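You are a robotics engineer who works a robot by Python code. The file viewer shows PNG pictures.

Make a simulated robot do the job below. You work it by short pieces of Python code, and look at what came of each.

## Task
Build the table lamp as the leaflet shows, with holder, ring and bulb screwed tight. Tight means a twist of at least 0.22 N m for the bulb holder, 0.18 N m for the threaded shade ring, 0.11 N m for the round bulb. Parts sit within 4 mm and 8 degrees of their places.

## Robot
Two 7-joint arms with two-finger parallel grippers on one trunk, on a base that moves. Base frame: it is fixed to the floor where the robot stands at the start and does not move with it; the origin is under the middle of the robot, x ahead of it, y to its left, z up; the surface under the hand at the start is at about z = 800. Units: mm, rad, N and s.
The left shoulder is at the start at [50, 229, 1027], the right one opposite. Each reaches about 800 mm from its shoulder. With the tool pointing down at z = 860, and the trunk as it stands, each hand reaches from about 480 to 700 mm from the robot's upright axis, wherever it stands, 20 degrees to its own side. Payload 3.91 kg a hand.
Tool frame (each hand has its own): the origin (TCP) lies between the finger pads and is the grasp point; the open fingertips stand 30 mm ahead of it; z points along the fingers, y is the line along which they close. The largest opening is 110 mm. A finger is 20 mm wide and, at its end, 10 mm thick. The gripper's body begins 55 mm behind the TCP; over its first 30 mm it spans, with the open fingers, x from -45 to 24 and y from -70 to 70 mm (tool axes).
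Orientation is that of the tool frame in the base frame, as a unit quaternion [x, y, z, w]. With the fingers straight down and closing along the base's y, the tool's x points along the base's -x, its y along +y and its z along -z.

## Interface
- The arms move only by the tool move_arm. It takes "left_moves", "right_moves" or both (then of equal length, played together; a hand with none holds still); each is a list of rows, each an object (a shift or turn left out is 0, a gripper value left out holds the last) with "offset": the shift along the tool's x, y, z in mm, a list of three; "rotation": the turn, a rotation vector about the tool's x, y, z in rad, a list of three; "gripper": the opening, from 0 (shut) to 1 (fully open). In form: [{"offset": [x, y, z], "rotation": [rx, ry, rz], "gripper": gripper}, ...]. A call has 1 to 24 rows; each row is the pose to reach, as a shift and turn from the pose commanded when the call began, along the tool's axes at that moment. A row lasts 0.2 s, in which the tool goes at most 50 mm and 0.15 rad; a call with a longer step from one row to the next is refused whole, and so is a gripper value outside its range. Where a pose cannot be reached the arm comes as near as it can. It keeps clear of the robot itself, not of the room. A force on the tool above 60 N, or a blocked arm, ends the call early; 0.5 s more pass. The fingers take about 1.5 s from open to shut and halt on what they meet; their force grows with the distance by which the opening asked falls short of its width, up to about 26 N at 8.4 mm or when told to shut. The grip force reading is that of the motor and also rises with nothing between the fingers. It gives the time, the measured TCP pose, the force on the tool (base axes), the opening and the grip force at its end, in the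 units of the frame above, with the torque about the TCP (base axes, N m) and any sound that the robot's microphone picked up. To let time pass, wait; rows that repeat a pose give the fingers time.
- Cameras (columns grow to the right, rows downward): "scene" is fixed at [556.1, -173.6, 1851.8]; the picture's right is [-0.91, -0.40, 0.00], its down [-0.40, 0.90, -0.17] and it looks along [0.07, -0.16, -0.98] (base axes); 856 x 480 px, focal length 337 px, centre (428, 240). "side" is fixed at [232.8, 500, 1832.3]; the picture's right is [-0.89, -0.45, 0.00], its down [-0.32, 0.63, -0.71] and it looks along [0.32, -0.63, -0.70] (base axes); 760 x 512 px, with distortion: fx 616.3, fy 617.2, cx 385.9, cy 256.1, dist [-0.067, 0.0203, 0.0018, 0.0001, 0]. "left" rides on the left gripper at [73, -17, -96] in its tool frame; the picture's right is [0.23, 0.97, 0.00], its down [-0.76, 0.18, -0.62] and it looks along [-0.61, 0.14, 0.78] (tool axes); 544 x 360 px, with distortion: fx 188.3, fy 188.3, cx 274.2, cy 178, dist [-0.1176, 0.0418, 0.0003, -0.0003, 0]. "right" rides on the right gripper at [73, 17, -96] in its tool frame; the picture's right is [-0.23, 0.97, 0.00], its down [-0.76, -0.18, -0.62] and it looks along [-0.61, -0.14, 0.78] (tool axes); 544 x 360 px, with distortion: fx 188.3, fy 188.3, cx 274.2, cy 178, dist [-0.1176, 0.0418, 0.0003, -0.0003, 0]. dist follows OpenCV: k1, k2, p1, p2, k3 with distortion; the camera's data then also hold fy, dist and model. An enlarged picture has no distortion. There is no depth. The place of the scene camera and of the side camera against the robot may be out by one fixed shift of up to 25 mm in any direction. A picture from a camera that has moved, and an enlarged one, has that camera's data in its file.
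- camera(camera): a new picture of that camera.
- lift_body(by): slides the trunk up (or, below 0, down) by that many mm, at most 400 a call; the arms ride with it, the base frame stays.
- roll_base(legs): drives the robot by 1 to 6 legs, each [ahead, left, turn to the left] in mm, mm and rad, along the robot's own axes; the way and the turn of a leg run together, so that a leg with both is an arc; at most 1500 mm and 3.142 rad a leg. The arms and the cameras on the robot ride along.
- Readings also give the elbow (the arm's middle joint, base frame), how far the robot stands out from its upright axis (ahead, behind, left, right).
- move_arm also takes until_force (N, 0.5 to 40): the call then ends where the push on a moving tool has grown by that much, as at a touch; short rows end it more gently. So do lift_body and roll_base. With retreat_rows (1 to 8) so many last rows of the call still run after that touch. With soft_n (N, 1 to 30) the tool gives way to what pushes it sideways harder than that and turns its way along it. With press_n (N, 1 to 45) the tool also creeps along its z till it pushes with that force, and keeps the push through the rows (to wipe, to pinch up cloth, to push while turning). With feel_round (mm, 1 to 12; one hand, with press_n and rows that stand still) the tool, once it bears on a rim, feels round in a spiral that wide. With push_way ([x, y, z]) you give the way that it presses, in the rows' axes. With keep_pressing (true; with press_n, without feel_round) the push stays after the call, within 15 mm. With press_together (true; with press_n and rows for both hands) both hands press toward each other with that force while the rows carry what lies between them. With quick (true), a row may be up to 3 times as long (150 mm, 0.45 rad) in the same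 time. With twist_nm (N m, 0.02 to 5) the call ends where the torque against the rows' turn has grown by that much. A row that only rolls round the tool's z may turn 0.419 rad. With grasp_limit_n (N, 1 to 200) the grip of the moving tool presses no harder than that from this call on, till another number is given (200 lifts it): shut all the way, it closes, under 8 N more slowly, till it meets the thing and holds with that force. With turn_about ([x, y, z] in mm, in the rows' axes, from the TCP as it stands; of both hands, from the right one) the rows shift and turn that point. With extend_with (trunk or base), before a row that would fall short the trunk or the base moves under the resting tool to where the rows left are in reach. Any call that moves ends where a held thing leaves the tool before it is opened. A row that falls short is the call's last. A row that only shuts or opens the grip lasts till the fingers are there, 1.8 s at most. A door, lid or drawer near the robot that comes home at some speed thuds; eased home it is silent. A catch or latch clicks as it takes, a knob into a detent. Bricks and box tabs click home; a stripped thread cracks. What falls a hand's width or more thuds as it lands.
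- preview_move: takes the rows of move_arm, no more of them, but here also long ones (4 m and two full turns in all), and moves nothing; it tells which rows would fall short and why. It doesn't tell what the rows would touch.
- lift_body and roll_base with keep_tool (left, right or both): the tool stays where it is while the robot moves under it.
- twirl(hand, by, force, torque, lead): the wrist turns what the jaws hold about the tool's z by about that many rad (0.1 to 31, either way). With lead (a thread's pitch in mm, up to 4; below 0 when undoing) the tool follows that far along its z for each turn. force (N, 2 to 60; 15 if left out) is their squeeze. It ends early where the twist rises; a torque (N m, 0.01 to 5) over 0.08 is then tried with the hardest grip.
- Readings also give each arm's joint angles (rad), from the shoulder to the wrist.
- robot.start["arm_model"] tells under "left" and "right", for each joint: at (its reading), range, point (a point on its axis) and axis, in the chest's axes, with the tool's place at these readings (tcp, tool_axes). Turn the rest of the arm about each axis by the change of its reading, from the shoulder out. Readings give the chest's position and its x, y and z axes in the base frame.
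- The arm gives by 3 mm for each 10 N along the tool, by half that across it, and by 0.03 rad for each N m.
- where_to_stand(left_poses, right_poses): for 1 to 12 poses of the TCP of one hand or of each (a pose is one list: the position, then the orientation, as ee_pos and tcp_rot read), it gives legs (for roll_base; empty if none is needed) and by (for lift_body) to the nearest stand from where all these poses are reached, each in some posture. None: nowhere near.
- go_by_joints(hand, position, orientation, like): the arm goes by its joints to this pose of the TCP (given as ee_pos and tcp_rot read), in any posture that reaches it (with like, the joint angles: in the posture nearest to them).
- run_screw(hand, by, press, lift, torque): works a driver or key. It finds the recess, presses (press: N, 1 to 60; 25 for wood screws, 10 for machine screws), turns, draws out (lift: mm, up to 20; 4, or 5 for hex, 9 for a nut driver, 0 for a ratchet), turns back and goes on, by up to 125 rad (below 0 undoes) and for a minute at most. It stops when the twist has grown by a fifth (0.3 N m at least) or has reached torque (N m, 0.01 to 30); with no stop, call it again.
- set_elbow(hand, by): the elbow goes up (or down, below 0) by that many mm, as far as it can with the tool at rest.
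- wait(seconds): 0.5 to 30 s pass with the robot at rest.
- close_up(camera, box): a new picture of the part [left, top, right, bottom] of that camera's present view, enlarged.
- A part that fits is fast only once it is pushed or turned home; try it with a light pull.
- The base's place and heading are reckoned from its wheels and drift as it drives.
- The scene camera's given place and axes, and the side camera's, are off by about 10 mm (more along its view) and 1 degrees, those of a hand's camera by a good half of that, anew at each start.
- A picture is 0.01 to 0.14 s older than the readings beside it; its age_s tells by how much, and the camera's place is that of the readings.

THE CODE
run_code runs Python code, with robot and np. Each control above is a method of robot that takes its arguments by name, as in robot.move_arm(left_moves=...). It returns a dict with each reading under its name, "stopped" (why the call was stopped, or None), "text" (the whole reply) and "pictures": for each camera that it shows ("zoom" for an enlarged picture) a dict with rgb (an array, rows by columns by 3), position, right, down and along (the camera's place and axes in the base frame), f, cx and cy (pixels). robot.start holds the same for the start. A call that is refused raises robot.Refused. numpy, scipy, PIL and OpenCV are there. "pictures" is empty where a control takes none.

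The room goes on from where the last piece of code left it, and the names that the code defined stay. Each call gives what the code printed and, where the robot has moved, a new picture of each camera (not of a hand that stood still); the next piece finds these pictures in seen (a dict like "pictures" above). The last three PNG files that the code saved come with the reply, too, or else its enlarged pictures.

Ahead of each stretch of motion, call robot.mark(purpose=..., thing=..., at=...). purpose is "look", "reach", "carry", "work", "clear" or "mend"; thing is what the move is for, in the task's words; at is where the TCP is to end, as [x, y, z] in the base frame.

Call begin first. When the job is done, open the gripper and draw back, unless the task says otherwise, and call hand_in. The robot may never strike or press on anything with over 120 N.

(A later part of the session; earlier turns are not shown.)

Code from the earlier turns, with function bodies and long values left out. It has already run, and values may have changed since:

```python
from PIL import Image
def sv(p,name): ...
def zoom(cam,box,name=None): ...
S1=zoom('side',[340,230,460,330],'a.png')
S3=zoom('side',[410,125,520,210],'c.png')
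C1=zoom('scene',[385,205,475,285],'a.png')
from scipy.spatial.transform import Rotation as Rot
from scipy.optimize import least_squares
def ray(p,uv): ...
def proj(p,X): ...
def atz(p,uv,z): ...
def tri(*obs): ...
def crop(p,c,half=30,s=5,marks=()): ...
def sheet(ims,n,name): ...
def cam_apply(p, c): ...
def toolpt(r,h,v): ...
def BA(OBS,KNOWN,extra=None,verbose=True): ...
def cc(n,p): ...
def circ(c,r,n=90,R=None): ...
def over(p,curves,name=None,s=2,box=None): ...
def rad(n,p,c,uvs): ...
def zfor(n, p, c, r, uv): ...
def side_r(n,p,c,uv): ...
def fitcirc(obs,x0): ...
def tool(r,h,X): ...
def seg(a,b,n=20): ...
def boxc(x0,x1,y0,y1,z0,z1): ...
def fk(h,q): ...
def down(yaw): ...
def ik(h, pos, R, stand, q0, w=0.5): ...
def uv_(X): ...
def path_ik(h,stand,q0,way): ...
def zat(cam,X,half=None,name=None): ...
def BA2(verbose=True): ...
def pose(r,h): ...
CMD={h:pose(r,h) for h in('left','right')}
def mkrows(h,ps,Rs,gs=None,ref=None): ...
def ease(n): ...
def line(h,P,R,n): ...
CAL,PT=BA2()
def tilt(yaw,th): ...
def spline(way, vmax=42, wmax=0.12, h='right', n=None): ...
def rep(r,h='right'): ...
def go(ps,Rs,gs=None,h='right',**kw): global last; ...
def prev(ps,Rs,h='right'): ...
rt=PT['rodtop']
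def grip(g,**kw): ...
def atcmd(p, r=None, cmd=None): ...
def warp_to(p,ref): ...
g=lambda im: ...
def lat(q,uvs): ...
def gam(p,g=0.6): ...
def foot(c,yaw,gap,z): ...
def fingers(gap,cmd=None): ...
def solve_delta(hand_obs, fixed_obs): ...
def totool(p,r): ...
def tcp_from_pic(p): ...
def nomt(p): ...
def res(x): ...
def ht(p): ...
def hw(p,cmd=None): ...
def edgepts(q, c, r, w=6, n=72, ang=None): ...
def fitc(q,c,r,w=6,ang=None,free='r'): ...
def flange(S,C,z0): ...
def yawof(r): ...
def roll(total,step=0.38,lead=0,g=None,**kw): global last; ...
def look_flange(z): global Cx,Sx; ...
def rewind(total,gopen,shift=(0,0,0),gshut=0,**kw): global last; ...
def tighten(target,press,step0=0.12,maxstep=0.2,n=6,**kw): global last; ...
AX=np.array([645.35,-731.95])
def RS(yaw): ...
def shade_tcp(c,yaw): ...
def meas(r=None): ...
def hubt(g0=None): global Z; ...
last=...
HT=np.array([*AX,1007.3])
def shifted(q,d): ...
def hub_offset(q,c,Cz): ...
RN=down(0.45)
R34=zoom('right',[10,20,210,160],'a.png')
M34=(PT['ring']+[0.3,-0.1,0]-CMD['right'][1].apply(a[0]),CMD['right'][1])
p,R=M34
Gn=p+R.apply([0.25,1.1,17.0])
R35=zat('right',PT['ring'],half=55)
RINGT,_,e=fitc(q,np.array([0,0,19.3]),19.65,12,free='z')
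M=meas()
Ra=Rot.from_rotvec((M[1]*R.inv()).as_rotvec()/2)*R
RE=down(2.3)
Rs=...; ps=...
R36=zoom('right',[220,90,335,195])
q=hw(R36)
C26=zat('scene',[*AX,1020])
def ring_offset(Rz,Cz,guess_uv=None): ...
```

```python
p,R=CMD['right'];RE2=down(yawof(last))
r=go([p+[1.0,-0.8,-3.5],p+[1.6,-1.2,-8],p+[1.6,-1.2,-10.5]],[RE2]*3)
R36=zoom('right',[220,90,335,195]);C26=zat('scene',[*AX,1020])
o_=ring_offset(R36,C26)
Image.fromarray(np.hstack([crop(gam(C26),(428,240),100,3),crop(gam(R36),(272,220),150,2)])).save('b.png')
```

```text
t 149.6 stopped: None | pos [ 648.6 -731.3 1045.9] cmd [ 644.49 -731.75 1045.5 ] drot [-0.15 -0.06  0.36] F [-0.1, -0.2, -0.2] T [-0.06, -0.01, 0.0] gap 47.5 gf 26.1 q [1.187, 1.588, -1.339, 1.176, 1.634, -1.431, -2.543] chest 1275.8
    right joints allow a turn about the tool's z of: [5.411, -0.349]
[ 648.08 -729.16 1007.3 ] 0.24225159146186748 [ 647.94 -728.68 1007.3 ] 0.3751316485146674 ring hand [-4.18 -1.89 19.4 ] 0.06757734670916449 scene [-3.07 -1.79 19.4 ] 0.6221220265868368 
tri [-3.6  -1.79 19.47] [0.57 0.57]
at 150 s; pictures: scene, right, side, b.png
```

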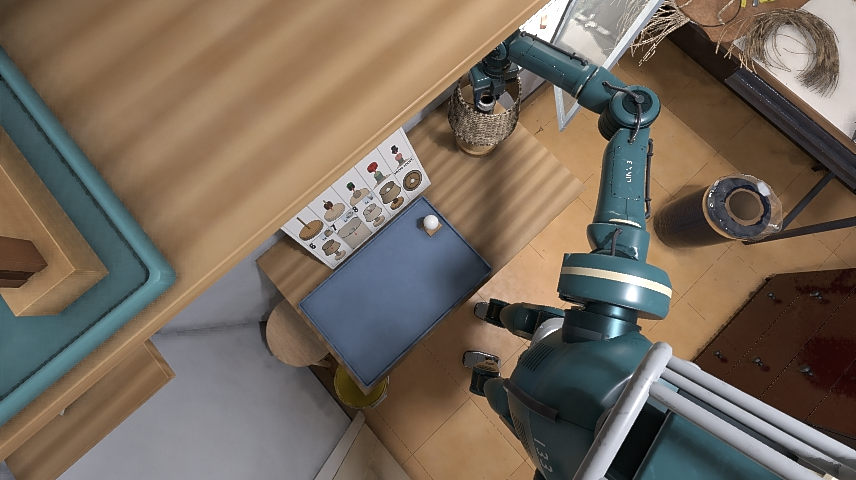

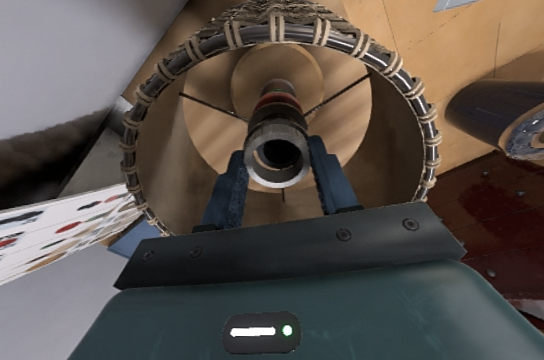

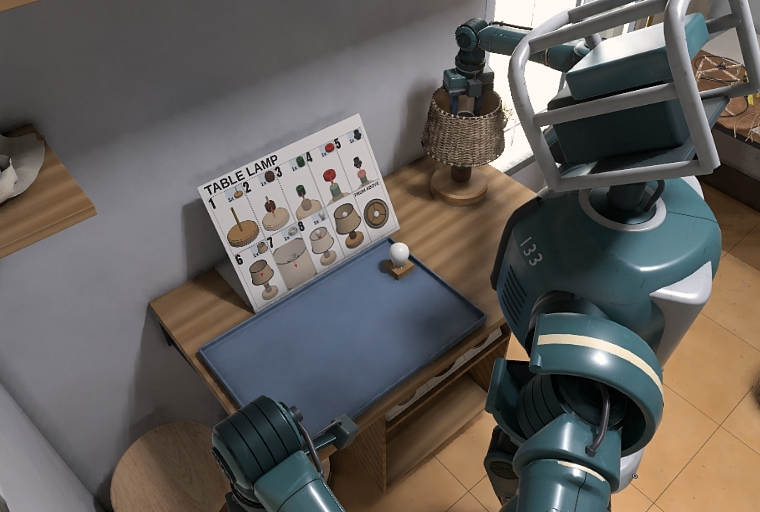

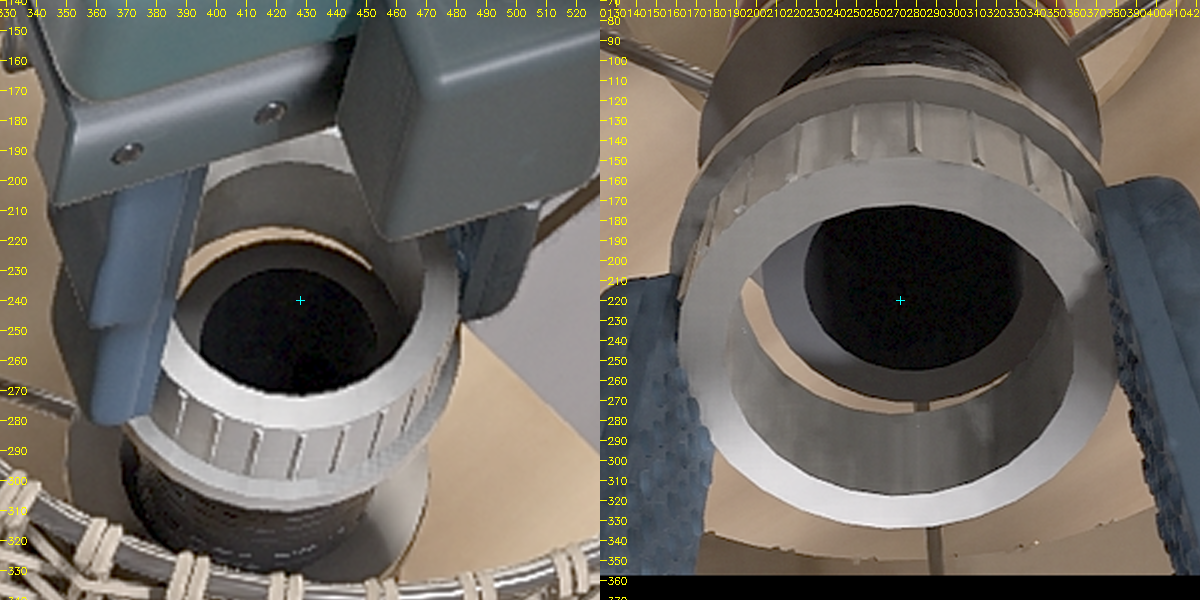

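```python
def ring_offset(Rz,Cz,huv,suv):
    q=hw(Rz);p,R=CMD['right'];qs=cc('scene',Cz)
    ang=np.arange(70,200,3)
    h1,_,e1=fitc(q,atz(q,huv,HT[2]),13.73,5,ang=ang,free=None);h2,_,e2=fitc(q,h1,18.9,3,ang=np.arange(95,190,3),free=None);hc=(h1+h2)/2
    q2=shifted(q,HT-hc)
    rc_,rr,e3=fitc(q2,p+R.apply(RINGT)+HT-hc,19.65,5,free='z')
    rs,rr2,e4=fitc(qs,atz(qs,suv,rc_[2]),19.6,3,ang=np.r_[np.arange(55,215,5),np.arange(255,325,5)],free=None)
    X,e=tri((qs,proj(qs,rs+[0,0.2,0])),(q2,proj(q2,rc_)))
    print(h1,e1,h2,e2,'ring hand',rc_-HT,e3,'scene',rs-HT,e4,'\ntri',X-HT,e);return X-HT
o_=ring_offset(R36,C26,(279,210),(427,233))
```

```text
[ 641.61 -731.29 1007.3 ] 0.06736000533461262 [ 641.75 -731.2  1007.3 ] 0.0827354321107503 ring hand [ 2.15  0.43 19.4 ] 0.06757734672213189 scene [ 1.66  1.17 19.4 ] 0.11977084491310386 
tri [ 1.81  0.87 18.62] [0.07 0.07]
at 150 s; pictures: none, as the robot has not moved
```

```python
p,R=CMD['right'];p=HT+o_-R.apply(RINGT);CMD['right']=(p,R)
r=go([p+[-1.7,-0.8,-0.8]],[R])
R36=zoom('right',[220,90,335,195]);C26=zat('scene',[*AX,1020])
o_=ring_offset(R36,C26,proj(hw(R36),HT),proj(cc('scene',C26),HT+[0,0,18]))
Image.fromarray(np.hstack([crop(gam(C26),(428,240),100,3),crop(gam(R36),(272,220),150,2)])).save('b.png')
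```

```text
t 150.1 stopped: None | pos [ 645.4 -733.3 1045.9] cmd [ 646.16 -732.83 1043.85] drot [-0.2  -0.16  0.36] F [0.2, -0.4, -0.4] T [-0.02, 0.0, 0.0] gap 47.5 gf 25.7 q [1.185, 1.593, -1.339, 1.182, 1.637, -1.429, -2.543] chest 1275.8
    right joints allow a turn about the tool's z of: [5.411, -0.349]
[ 645.19 -732.69 1007.3 ] 0.07157046323132832 [ 645.27 -732.7  1007.3 ] 0.06287432752925248 ring hand [ 0.28  0.79 17.77] 0.06521093770100528 scene [ 0.56 -0.87 17.77] 0.09337983816687156 
tri [ 0.55  0.12 18.88] [0.12 0.12]
at 150 s; pictures: scene, side, b.png
```

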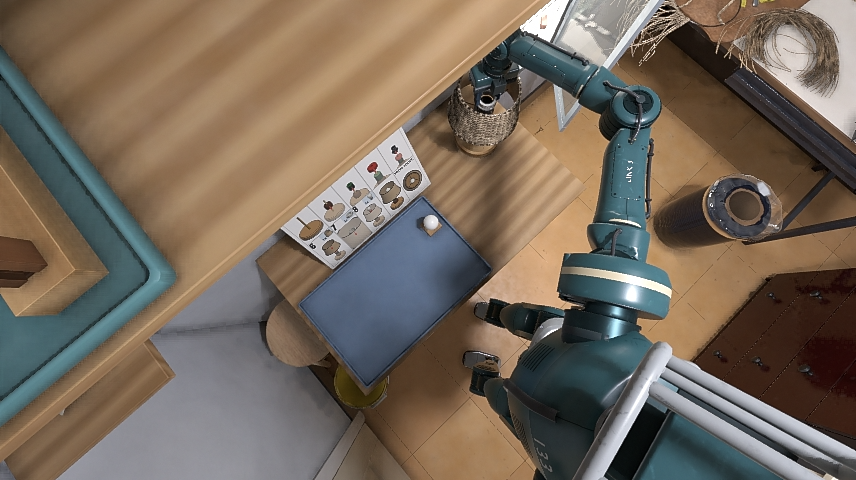

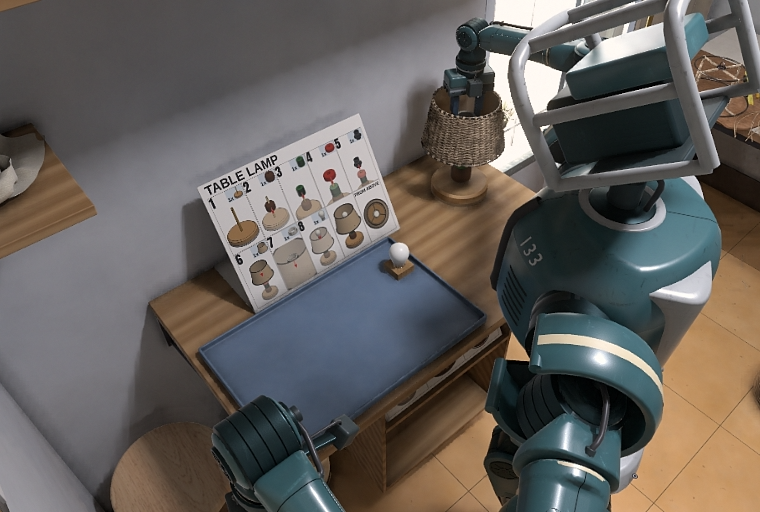

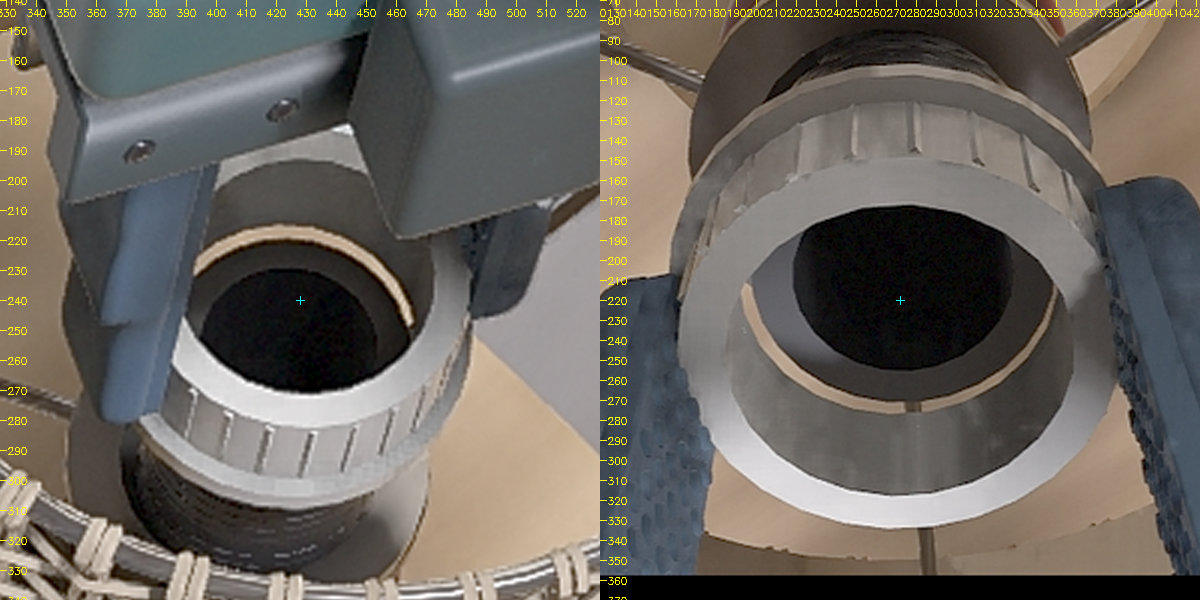

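```python
p,R=CMD['right'];p=HT+o_-R.apply(RINGT);CMD['right']=(p,R);p=p+[-0.45,-0.1,0]
zs=[-0.8,-1.8,-2.8,-3.8,-5]+list(-np.arange(6.5,34,1.5))
r=go([p+[0,0,z] for z in zs],[R]*len(zs),until_force=4)
CMD['right']=(np.array([*p[:2],meas()[0][2]]),R);print(CMD['right'][0])
R36=zoom('right',[220,90,335,195]);C26=zat('scene',[*AX,1020])
Image.fromarray(np.hstack([crop(gam(C26),(428,240),100,3),crop(gam(R36),(272,220),150,2)])).save('b.png')
```

```text
t 154.4 stopped: stopped in row 19 (right hand): the force on the tool changed by as much as was asked; the commanded pose now lies on the row's line, as far along as the tool got | pos [ 644.9 -732.9 1021. ] cmd [ 646.15 -732.88 1011.41] drot [-0.05 -0.1   0.36] F [0.1, 0.7, -0.8] T [0.05, 0.02, -0.02] gap 47.5 gf 25.6 q [1.138, 1.58, -1.374, 1.166, 1.669, -1.353, -2.552] chest 1275.7
    right joints allow a turn about the tool's z of: [5.411, -0.349]
    stopped in row 19 (right hand): the force on the tool changed by as much as was asked; the commanded pose now lies on the row's line, as far along as the tool got
[ 646.15 -732.88 1020.46]
at 154 s; pictures: scene, right, side, b.png
```

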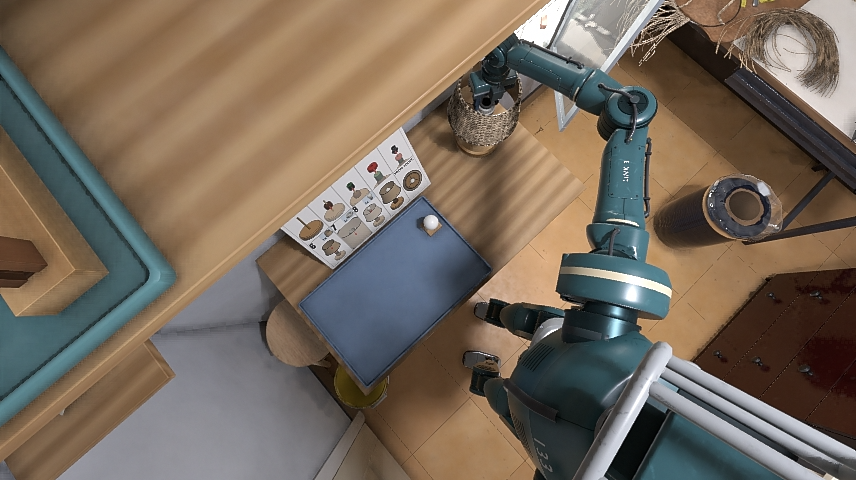

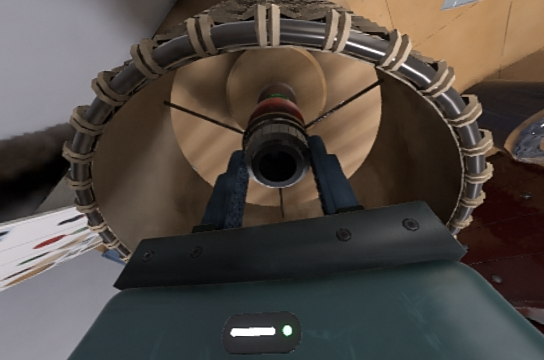

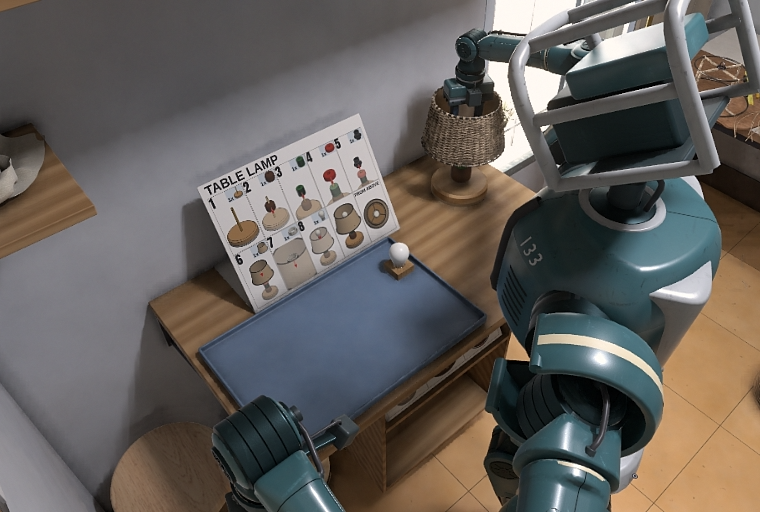

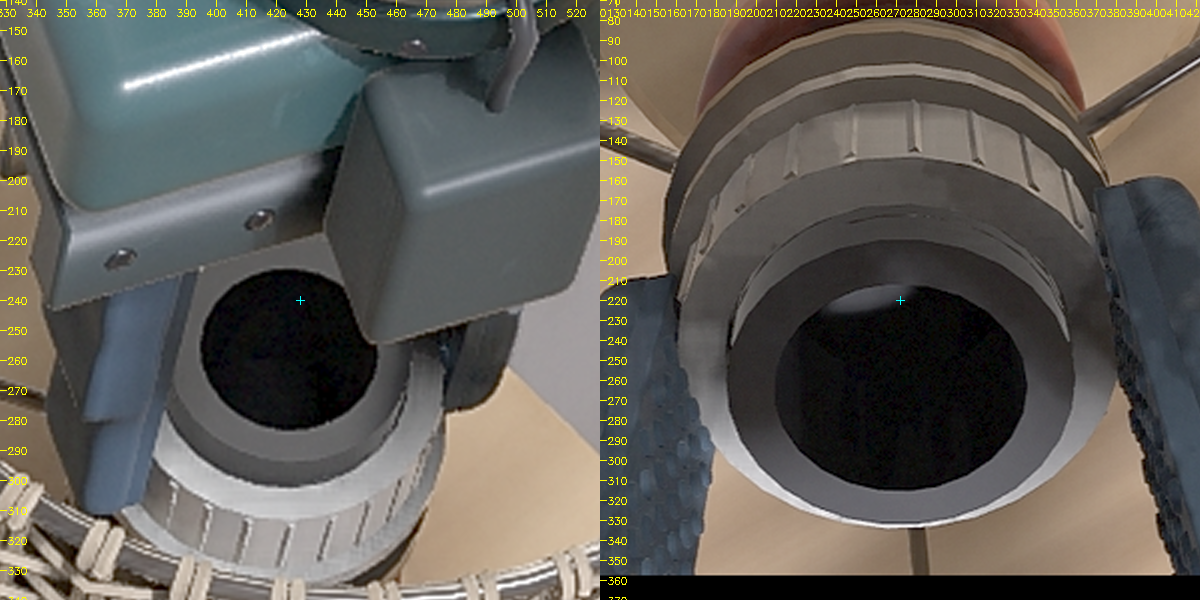

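```python
def roll(total,step=0.38,lead=0,c=(0,0),**kw):
    global last
    n=int(np.ceil(abs(total)/step));a=np.linspace(0,total,n+1)[1:];c=np.array([c[0],c[1],0.])
    rows=[{'offset':(c-Rot.from_rotvec([0,0,x]).apply(c)+[0,0,lead*x/2/np.pi]).tolist(),'rotation':[0,0,float(x)]} for x in a]
    p,R=CMD['right'];r=robot.move_arm(right_moves=rows,**kw);last=r;R2=down(yawof(r))
    CMD['right']=(np.array([*(p+R.apply(c)-R2.apply(c))[:2],r['right_ee_pos'][2]]),R2);rep(r);return r
def look_ring(zh,zr=18.7,name='a.png'):
    Z=zoom('right',[220,110,335,215]);q=ht(Z);best=[]
    for dz in(-3,0,3):
        best.append(fitc(q,np.array([0,0,zh+dz]),13.73,7,free='z'))
    h,_,e=min(best,key=lambda b:b[2]);
    # ring's top edge on the camera's side, coaxial with the holder
    E=edgepts(q,np.array([h[0],h[1],zr]),25.0,6,ang=np.arange(-50,51,4));zs=[]
    for u in E:
        o,d=ray(q,u);e_=o[:2]-h[:2];zs.append(min(o[2]+np.real(np.roots([d[:2]@d[:2],2*e_@d[:2],e_@e_-25.0**2]))*d[2]))
    zr=np.median(zs);print('holder top (tool)',h,round(e,2),'ring top',round(zr,2),'sunk',round(zr-h[2],2),'iqr',np.subtract(*np.percentile(zs,[75,25])).round(2))
    over(gam(q),[circ(h,13.73,20),circ([h[0],h[1],zr],25,30)],name,2,(100,0,450,358));return h,zr
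h,zr=look_ring(13,name=None)
robot.mark(purpose='work',thing='threaded shade ring',at=[*AX.tolist(),1011])
r=roll(5.3,step=0.36,lead=1.5,c=h[:2],press_n=4,twist_nm=0.12)
h,zr=look_ring(11)
```

```text
holder top (tool) [-0.84 -0.08 12.29] 0.05 ring top 18.12 sunk 5.83 iqr 0.46
t 157.9 stopped: None | pos [ 646.  -731.1 1017.9] cmd [ 646.5  -732.17 1017.9 ] drot [-0.11 -0.01  0.  ] F [0.9, -1.5, 1.8] T [0.2, 0.21, 0.03] gap 47.5 gf 25.8 q [0.941, 1.574, -1.183, 1.164, 1.67, -1.351, 2.756] chest 1275.8
    right joints allow a turn about the tool's z of: [0.175, -5.76]
holder top (tool) [-1.05 -0.05 10.3 ] 0.05 ring top 18.46 sunk 8.16 iqr 1.05
at 158 s; pictures: scene, right, side, a.png
```

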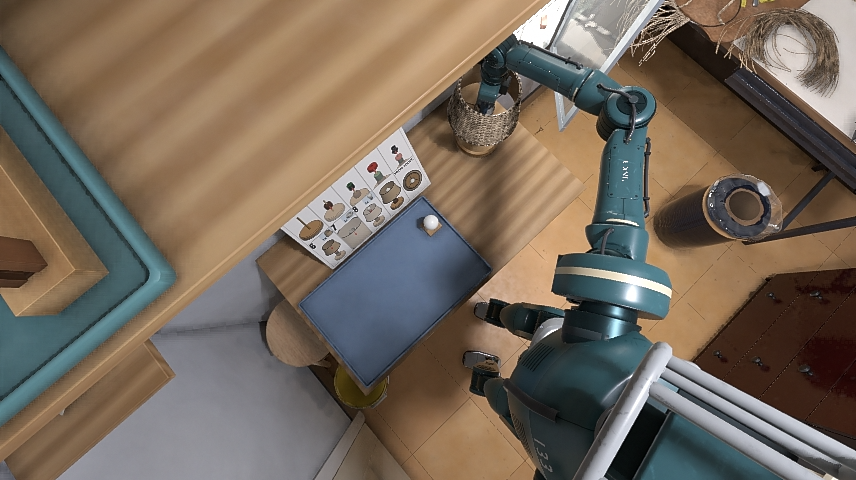

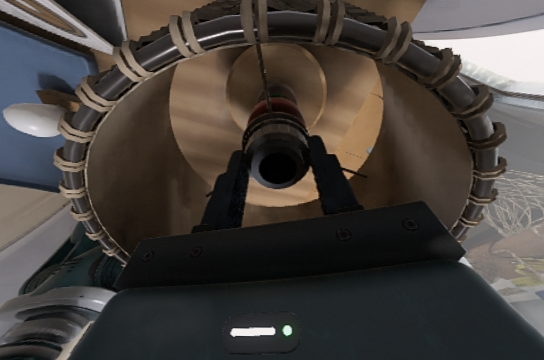

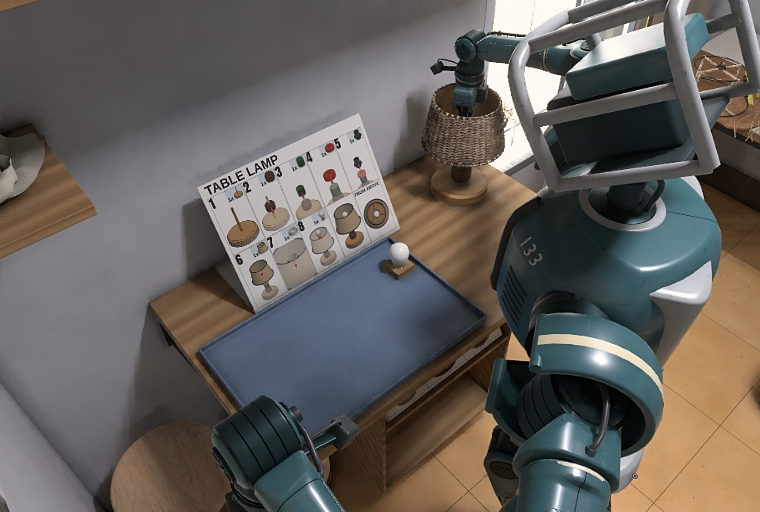

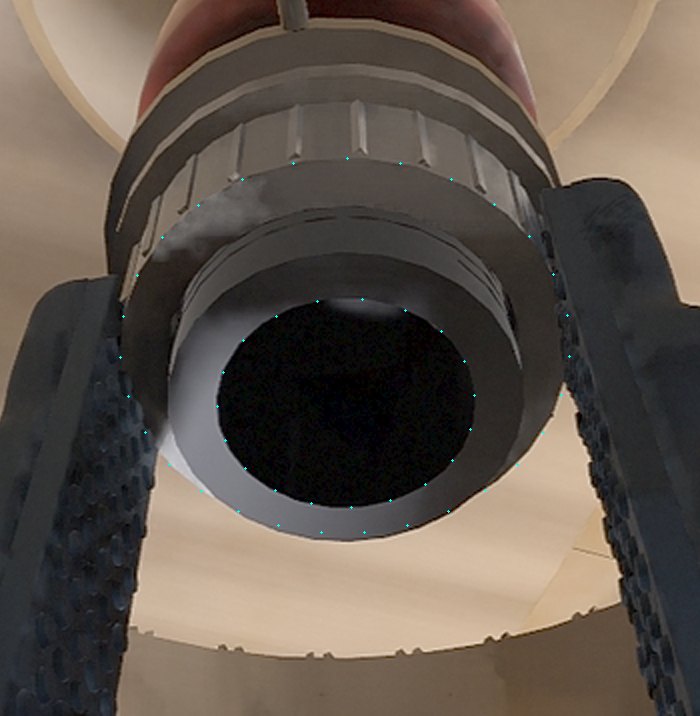

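```python
for i in range(2):
    sh=CMD['right'][1].apply([h[0],h[1],0])*(1 if i==0 else 0.5)+[0,0,float(np.clip(0.3*max(last['right_force'][2],1)+(19.6-zr),0,3))]
    r=rewind(5.55,0.53,sh)
    if r['stopped']: break
    h,zr=look_ring(h[2]+1,19.5,name=None)
    r=roll(5.55,step=0.4,lead=2.5,c=h[:2],press_n=4,twist_nm=0.12)
    h,zr=look_ring(h[2]-2.2,zr)
    if r['stopped']: break
```

```text
t 162.5 stopped: None | pos [ 644.5 -731.1 1017.9] cmd [ 645.45 -732.26 1019.58] drot [-0.03 -0.11  0.39] F [-0.2, -1.1, 0.5] T [0.02, 0.01, -0.01] gap 48.9 gf 25.9 q [0.785, 1.581, -1.033, 1.171, 1.676, -1.346, -2.798] chest 1275.8
    right joints allow a turn about the tool's z of: [5.76, -0.175]
holder top (tool) [ 0.46 -0.05 10.71] 0.04 ring top 18.57 sunk 7.87 iqr 0.32
t 166.2 stopped: None | pos [ 644.  -731.4 1016.3] cmd [ 645.41 -732.59 1016.3 ] drot [-0.11 -0.12 -0.  ] F [-0.3, 0.1, 4.3] T [-0.02, 0.03, 0.03] gap 48.9 gf 26.2 q [0.656, 1.58, -0.913, 1.166, 1.681, -1.337, 2.752] chest 1275.8
    right joints allow a turn about the tool's z of: [0.175, -5.76]
holder top (tool) [ 0.47 -0.06  8.33] 0.04 ring top 18.69 sunk 10.36 iqr 0.33
t 170.8 stopped: None | pos [ 643.3 -731.  1015.9] cmd [ 645.64 -732.53 1018.5 ] drot [-0.07 -0.22  0.24] F [0.3, 0.6, 0.5] T [-0.01, -0.03, 0.01] gap 48.5 gf 25.9 q [0.564, 1.585, -0.827, 1.171, 1.686, -1.326, -2.798] chest 1275.8
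    right joints allow a turn about the tool's z of: [5.76, -0.175]
holder top (tool) [ 0.25 -0.1   7.87] 0.04 ring top 18.06 sunk 10.19 iqr 0.26
t 174.5 stopped: None | pos [ 644.7 -732.3 1014. ] cmd [ 645.67 -732.72 1014.  ] drot [ 0.12 -0.11  0.  ] F [0.5, -0.4, 3.7] T [0.3, 0.12, 0.04] gap 48.5 gf 25.3 q [0.483, 1.578, -0.75, 1.164, 1.686, -1.328, 2.751] chest 1275.8
    right joints allow a turn about the tool's z of: [0.175, -5.76]
holder top (tool) [ 0.24 -0.04  5.45] 0.05 ring top 18.06 sunk 12.62 iqr 0.37
at 174 s; pictures: scene, right, side, a.png
```

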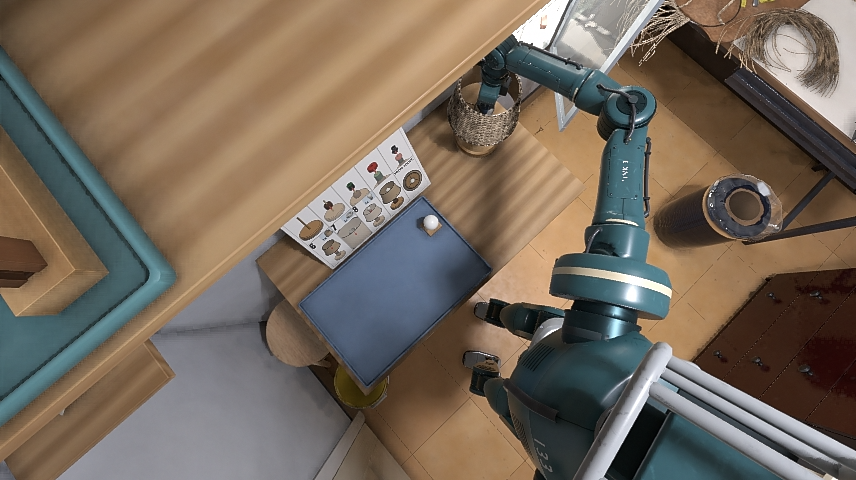

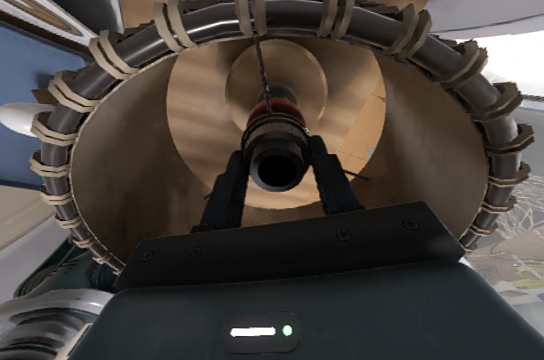

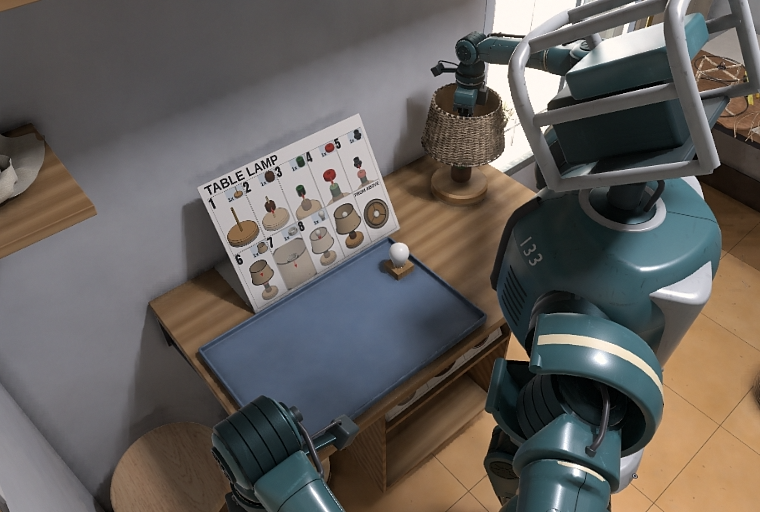

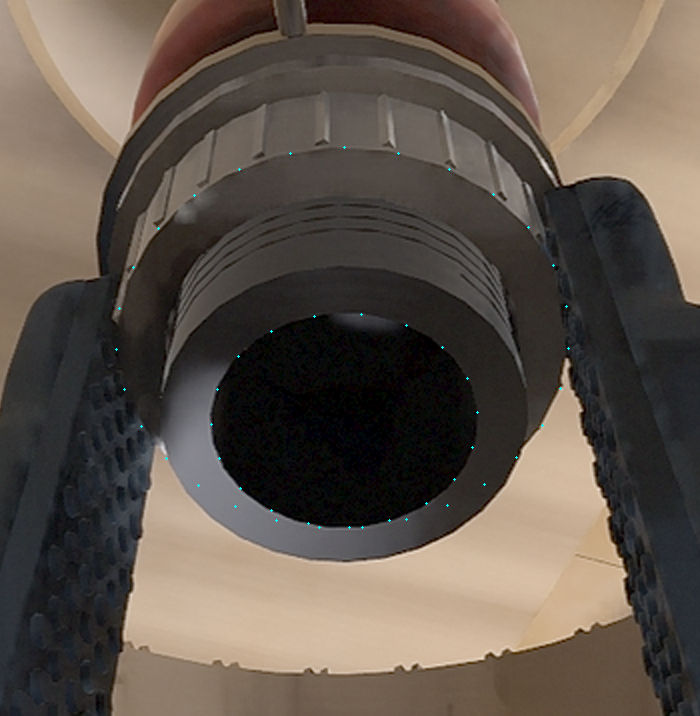

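```python
def roll_list(a,lead=0,c=(0,0),**kw):
    global last
    c=np.array([c[0],c[1],0.])
    rows=[{'offset':(c-Rot.from_rotvec([0,0,x]).apply(c)+[0,0,lead*x/2/np.pi]).tolist(),'rotation':[0,0,float(x)]} for x in a]
    p,R=CMD['right'];r=robot.move_arm(right_moves=rows,**kw);last=r;R2=down(yawof(r))
    CMD['right']=(np.array([*(p+R.apply(c)-R2.apply(c))[:2],r['right_ee_pos'][2]]),R2);rep(r);return r
for i in range(2):
    tot=5.55 if i==0 else 4.2
    sh=CMD['right'][1].apply([h[0],h[1],0])*0.5+[0,0,float(np.clip(0.3*max(last['right_force'][2],1)+(20.3-zr),0,3.5))]
    r=rewind(tot,0.53,sh)
    if r['stopped']: break
    h,zr=look_ring(h[2]+1,19,name=None)
    st_=np.r_[[0.38]*8,np.linspace(0.28,0.14,4),[0.14]*12] if i==0 else np.array([0.14]*24)
    a=np.cumsum(st_);a=a*min(1,tot/a[-1])
    r=roll_list(a,lead=2.5,c=h[:2],press_n=4,twist_nm=0.09)
    h,zr=look_ring(h[2]-2.0,zr)
    if r['stopped']: break
```

```text
t 179.0 stopped: None | pos [ 645.1 -732.6 1013.9] cmd [ 645.79 -732.68 1017.35] drot [-0.14 -0.08  0.27] F [-3.0, -0.4, -0.3] T [0.06, -0.06, -0.05] gap 48.0 gf 25.4 q [0.433, 1.578, -0.695, 1.168, 1.679, -1.332, -2.798] chest 1275.8
    right joints allow a turn about the tool's z of: [5.76, -0.175]
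holder top (tool) [ 0.22 -0.02  5.94] 0.01 ring top 18.48 sunk 12.54 iqr 0.16
t 181.3 stopped: stopped in row 8 (right hand): the torque grew by the amount asked; the commanded pose is now the measured one | pos [ 646.1 -731.1 1012.3] cmd [ 646.21 -732.77 1012.3 ] drot [-0.12  0.11  0.  ] F [1.7, 0.7, -0.1] T [-0.08, 0.04, 0.0] gap 47.5 gf 25.0 q [0.403, 1.576, -0.667, 1.166, 1.679, -1.332, -0.284] chest 1275.7
    right joints allow a turn about the tool's z of: [3.142, -2.618]
    stopped in row 8 (right hand): the torque grew by the amount asked; the commanded pose is now the measured one
holder top (tool) [ 0.47 -0.14  4.96] 0.05 ring top 18.42 sunk 13.46 iqr 0.45
at 181 s; pictures: scene, right, side, a.png
```

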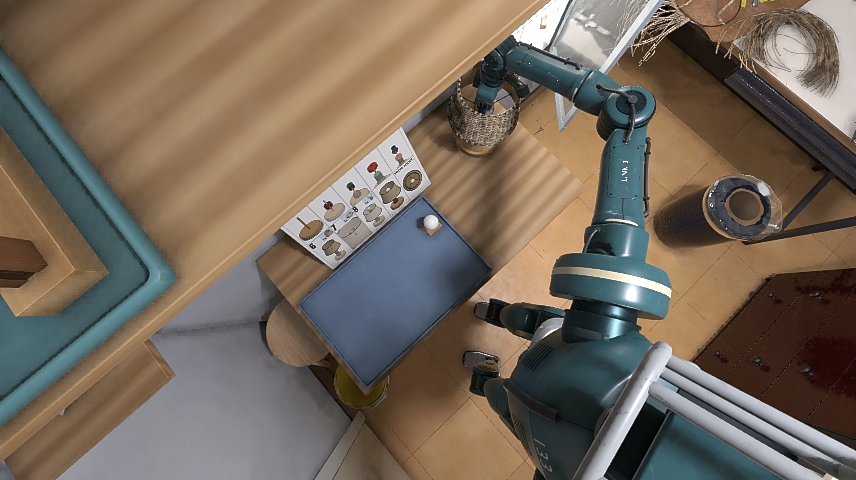

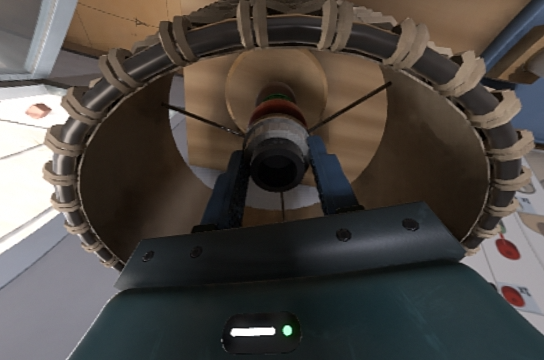

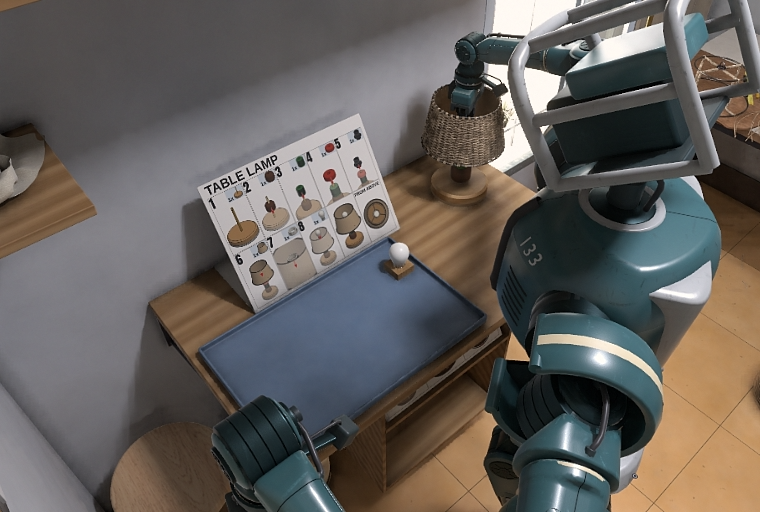

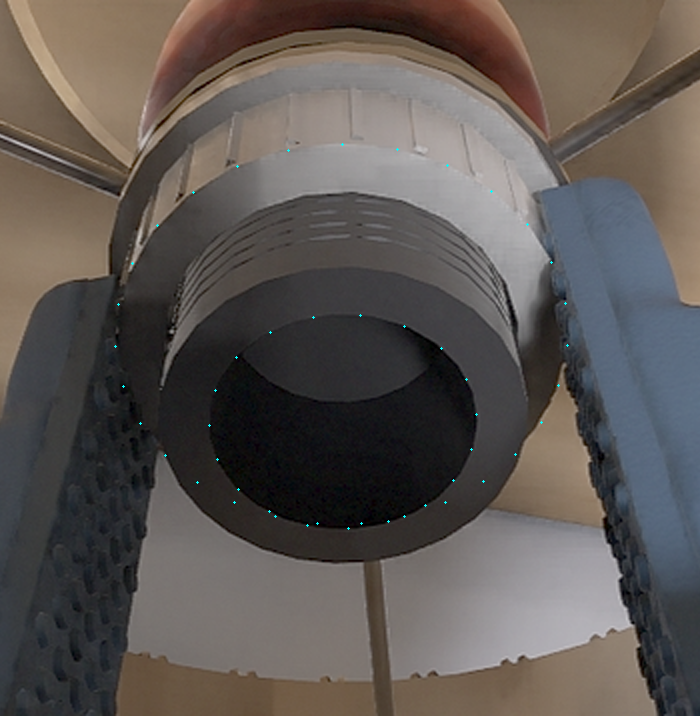

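```python
def tighten(target,press,slope=1.2,n=6,maxstep=0.15,first=True,**kw):
    global last
    tot=0;hist=[];step=maxstep if first else 0.05
    for i in range(n):
        k=max(2,int(np.ceil(step/0.05)))
        rows=([{'rotation':[0,0,0]}]*2 if i==0 and first else [])+[{'rotation':[0,0,float(step*(j+1)/k)]} for j in range(k)]
        r=robot.move_arm(right_moves=rows,press_n=press,**kw);last=r
        CMD['right']=(np.array([*CMD['right'][0][:2],r['right_ee_pos'][2]]),down(yawof(r)));rep(r)
        tot+=step;T=r['right_wrist_torque'][2];hist.append((round(tot,3),T))
        if r['stopped'] or T>=target: break
        step=float(np.clip((target+0.02-T)/slope,0.04,maxstep))
    print(hist);return r
r=tighten(0.27,8,n=6)
h,zr=look_ring(h[2],zr)
```

```text
t 182.7 stopped: None | pos [ 646.2 -731.1 1012.2] cmd [ 646.21 -732.77 1012.2 ] drot [0.01 0.11 0.  ] F [0.1, -0.5, 8.2] T [0.16, 0.18, 0.34] gap 47.5 gf 24.5 q [0.405, 1.569, -0.661, 1.157, 1.674, -1.337, -0.15] chest 1276.5
    right joints allow a turn about the tool's z of: [3.142, -2.793]
[(0.15, 0.34)]
holder top (tool) [ 0.53 -0.1   4.84] 0.05 ring top 18.42 sunk 13.58 iqr 0.68
at 183 s; pictures: scene, right, side, a.png
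```

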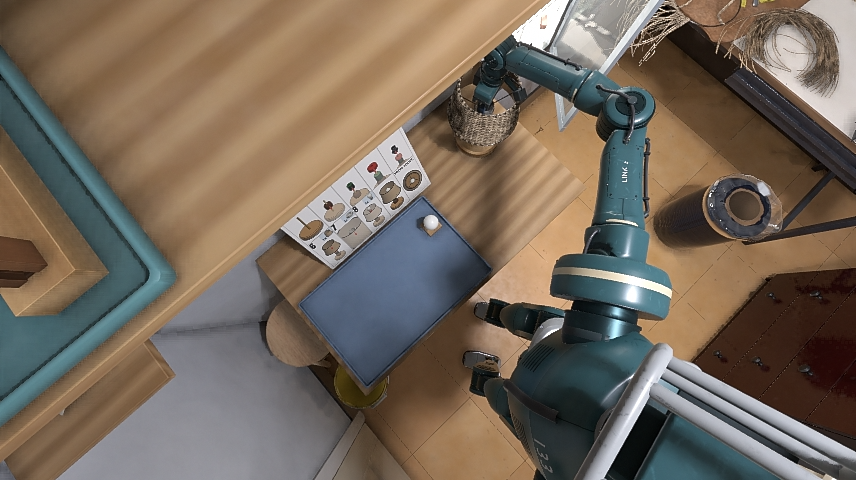

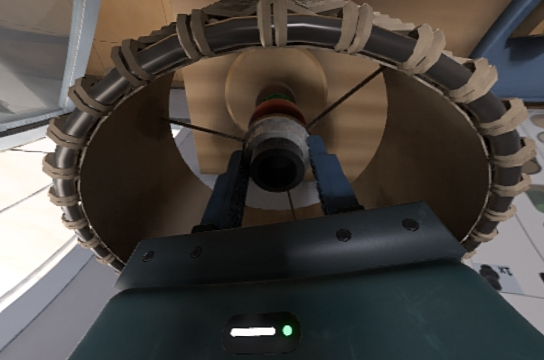

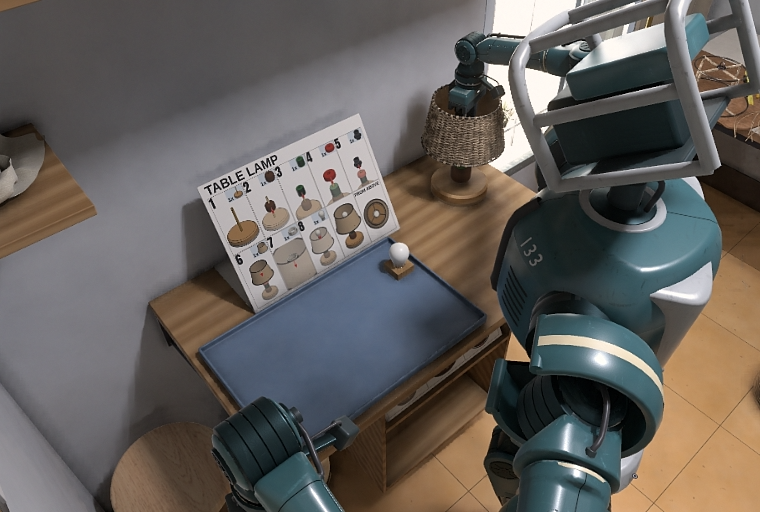

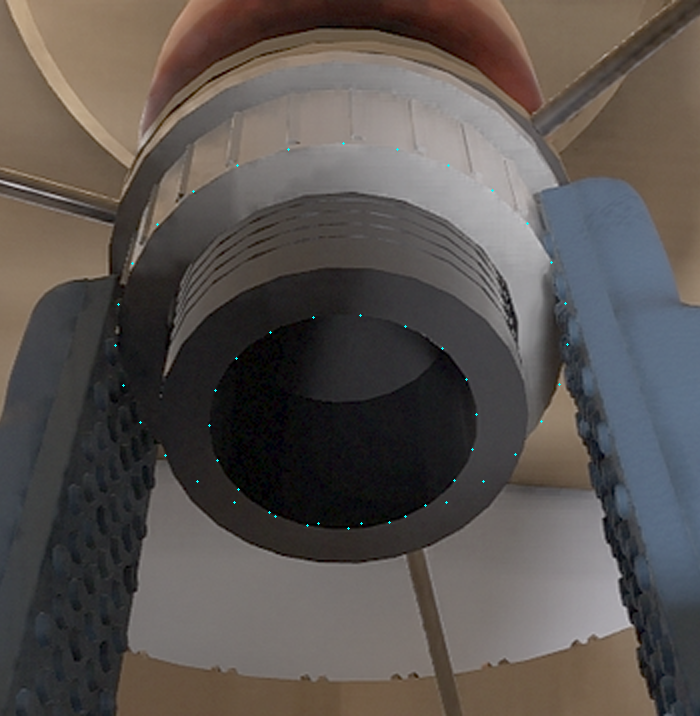

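```python
qs1=cc('side',S1);qc1=cc('scene',C1);q34=hw(R34,M34)
B0=atz(qc1,(434,104.5),866)
BC,br,e=fitc(qc1,B0,22.3,3);print(BC,br,e)
n,v,w=lat(qs1,[(324,113),(426.5,113)]);print(v-n@(BC[:2]-rt[:2]),w)
def sph(c,r):return [circ(c+[0,0,r*np.sin(a)],r*np.cos(a),36) for a in np.radians([-20,0,25,50,75])]
# globe centre height from the side view's top edge and from the hand view
def zc_for(q,uv,r):
    o,d=ray(q,uv);f=lambda z:np.linalg.norm(np.cross(np.array([*BC[:2],z[0]])-o,d))-r
    return least_squares(f,[850.]).x
print(zc_for(qs1,(375,64),br),zc_for(q34,(54,165),br),zc_for(q34,(100,275),br),zc_for(q34,(110,108),br))
print('collar',zfor('side',S1,BC,14,(376,198)))
a=over(qs1,sph(np.array([*BC[:2],866.]),br),None,3,(280,40,470,270));b=over(q34,sph(np.array([*BC[:2],866.]),br),None,2,(30,10,500,355))
Image.fromarray(np.hstack([a,b])).save('a.png')
S27=zat('side',PT['rodfoot']);print('base now',fitc(cc('side',S27),PT['rodfoot'],69,4,ang=np.arange(20,190,4),free=None),'before',fitc(cc('side',S3),PT['rodfoot'],69,4,ang=np.arange(20,190,4),free=None));sv(S27,'b.png')
```

```text
[ 656.51 -384.23  866.  ] 23.110044376419072 0.19304912996271995
-0.1819279713940034 59.339600197716976
[863.7] [864.73] [864.48] [862.93]
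collar [796.97 826.17]
base now (array([ 646.25, -732.05,  833.3 ]), 69, np.float64(0.002297643041970332)) before (array([ 645.92, -732.24,  833.3 ]), 69, np.float64(0.09402906166548064))
at 183 s; pictures: a.png, b.png
```

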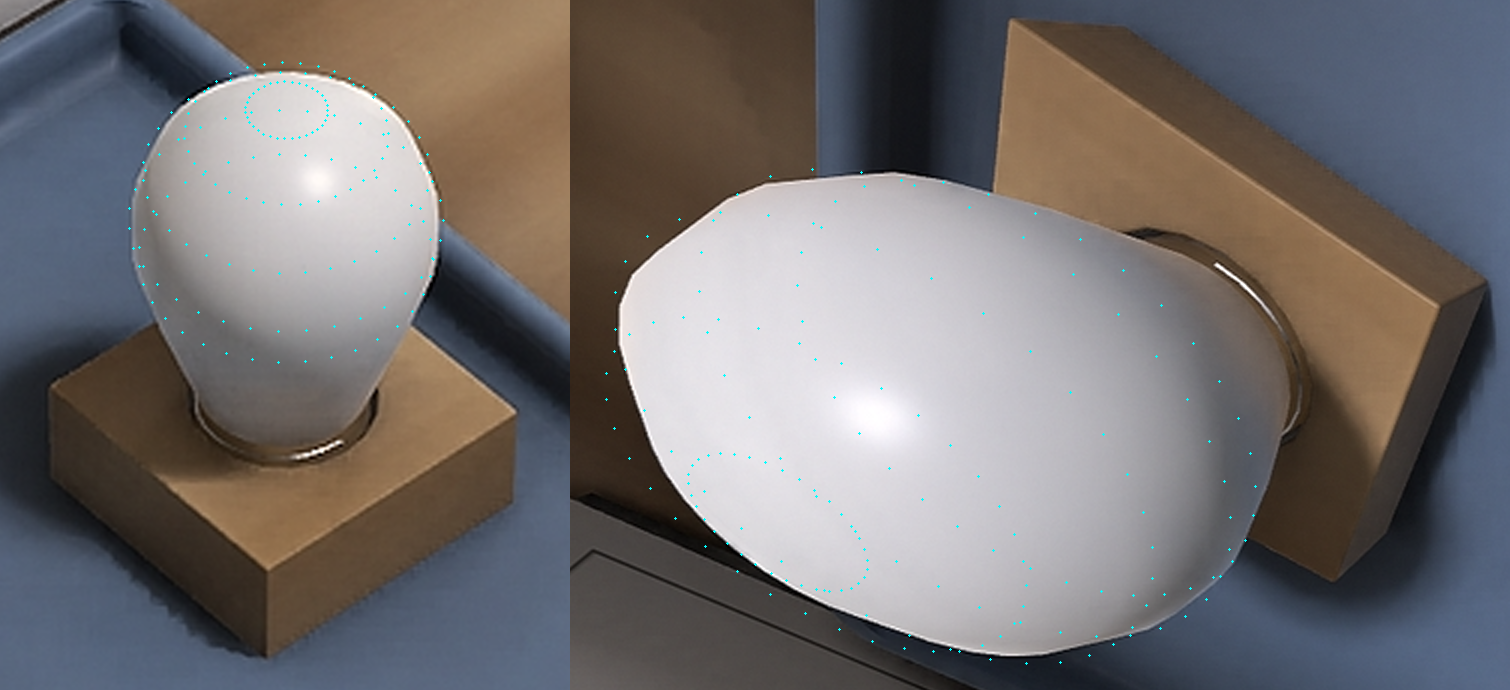

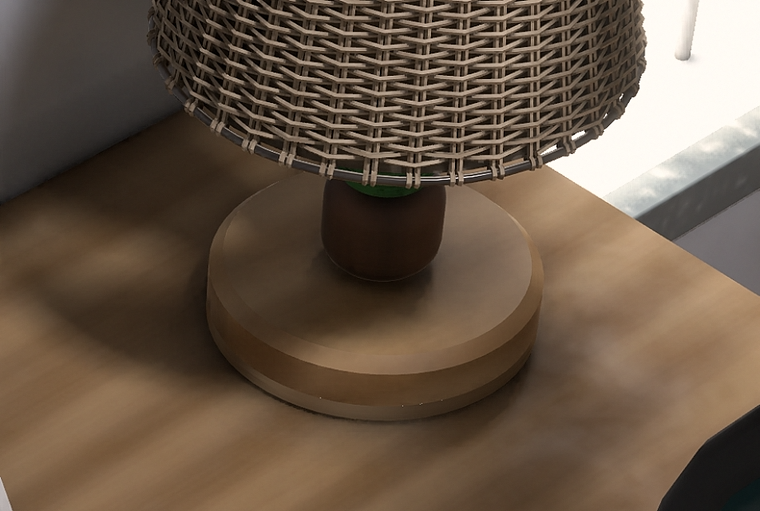

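```python
BC=np.array([656.5,-384.3,864.0])
robot.mark(purpose='clear',thing='threaded shade ring',at=[*AX.tolist(),1130])
r=grip(0.55);M=meas();print(M[0],np.degrees((M[1]*down(yawof(r)).inv()).as_rotvec()))
Rc=Rot.from_euler('z',-0.014)*M[1];CMD['right']=(np.array([*AX,M[0][2]]),Rc);y0=yawof(r);p0=CMD['right'][0].copy()
Gb=BC+[0,0,15]
ps,Rs=spline([(p0+[0,0,35],down(y0)),(p0+[0,0,85],down(y0)),(p0+[-3,25,118],down(y0+.05)),([635,-590,1128],down(0.15)),([640,-460,1075],down(0.35)),(Gb+[0,0,80],RN),(Gb+[0,0,26],RN)],vmax=42,wmax=0.14);prev(ps,Rs)
robot.mark(purpose='reach',thing='round bulb',at=Gb.tolist())
r=go(ps,Rs,[0.55]*6+[0.64]*(len(ps)-6))
CMD['right']=meas()
R37=zat('right',BC,half=55);q=hw(R37);over(q,sph(BC,22.7),'a.png',2)
S28=zat('side',BC);over(gam(cc('side',S28)),fingers(r['right_finger_gap']+1.8),'b.png',3,(230,100,530,350));
```

```text
t 184.1 stopped: None | pos [ 646.2 -731.1 1012.3] cmd [ 646.21 -732.77 1012.2 ] drot [0.01 0.11 0.  ] F [-0.2, 0.1, 0.2] T [0.03, 0.01, 0.02] gap 60.6 gf 0.0 q [0.403, 1.574, -0.663, 1.162, 1.677, -1.333, -0.147] chest 1275.8
    right_mean force: [0.26, 0.14, -0.41]
    right joints allow a turn about the tool's z of: [3.142, -2.793]
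[ 646.31 -731.19 1012.43] [0.02 0.11 0.  ]
16 every row is in reach
t 187.8 stopped: None | pos [ 655.1 -383.1  902.2] cmd [ 656.5 -384.3  905. ] drot [-0.22 -0.05 -0.24] F [0.0, -0.1, -0.6] T [0.02, -0.02, 0.0] gap 70.4 gf 0.1 q [0.435, 1.011, -0.724, 1.817, 1.026, -1.501, 0.307] chest 1275.8
    right joints allow a turn about the tool's z of: [3.316, -3.316]
at 188 s; pictures: scene, right, side, a.png, b.png
```

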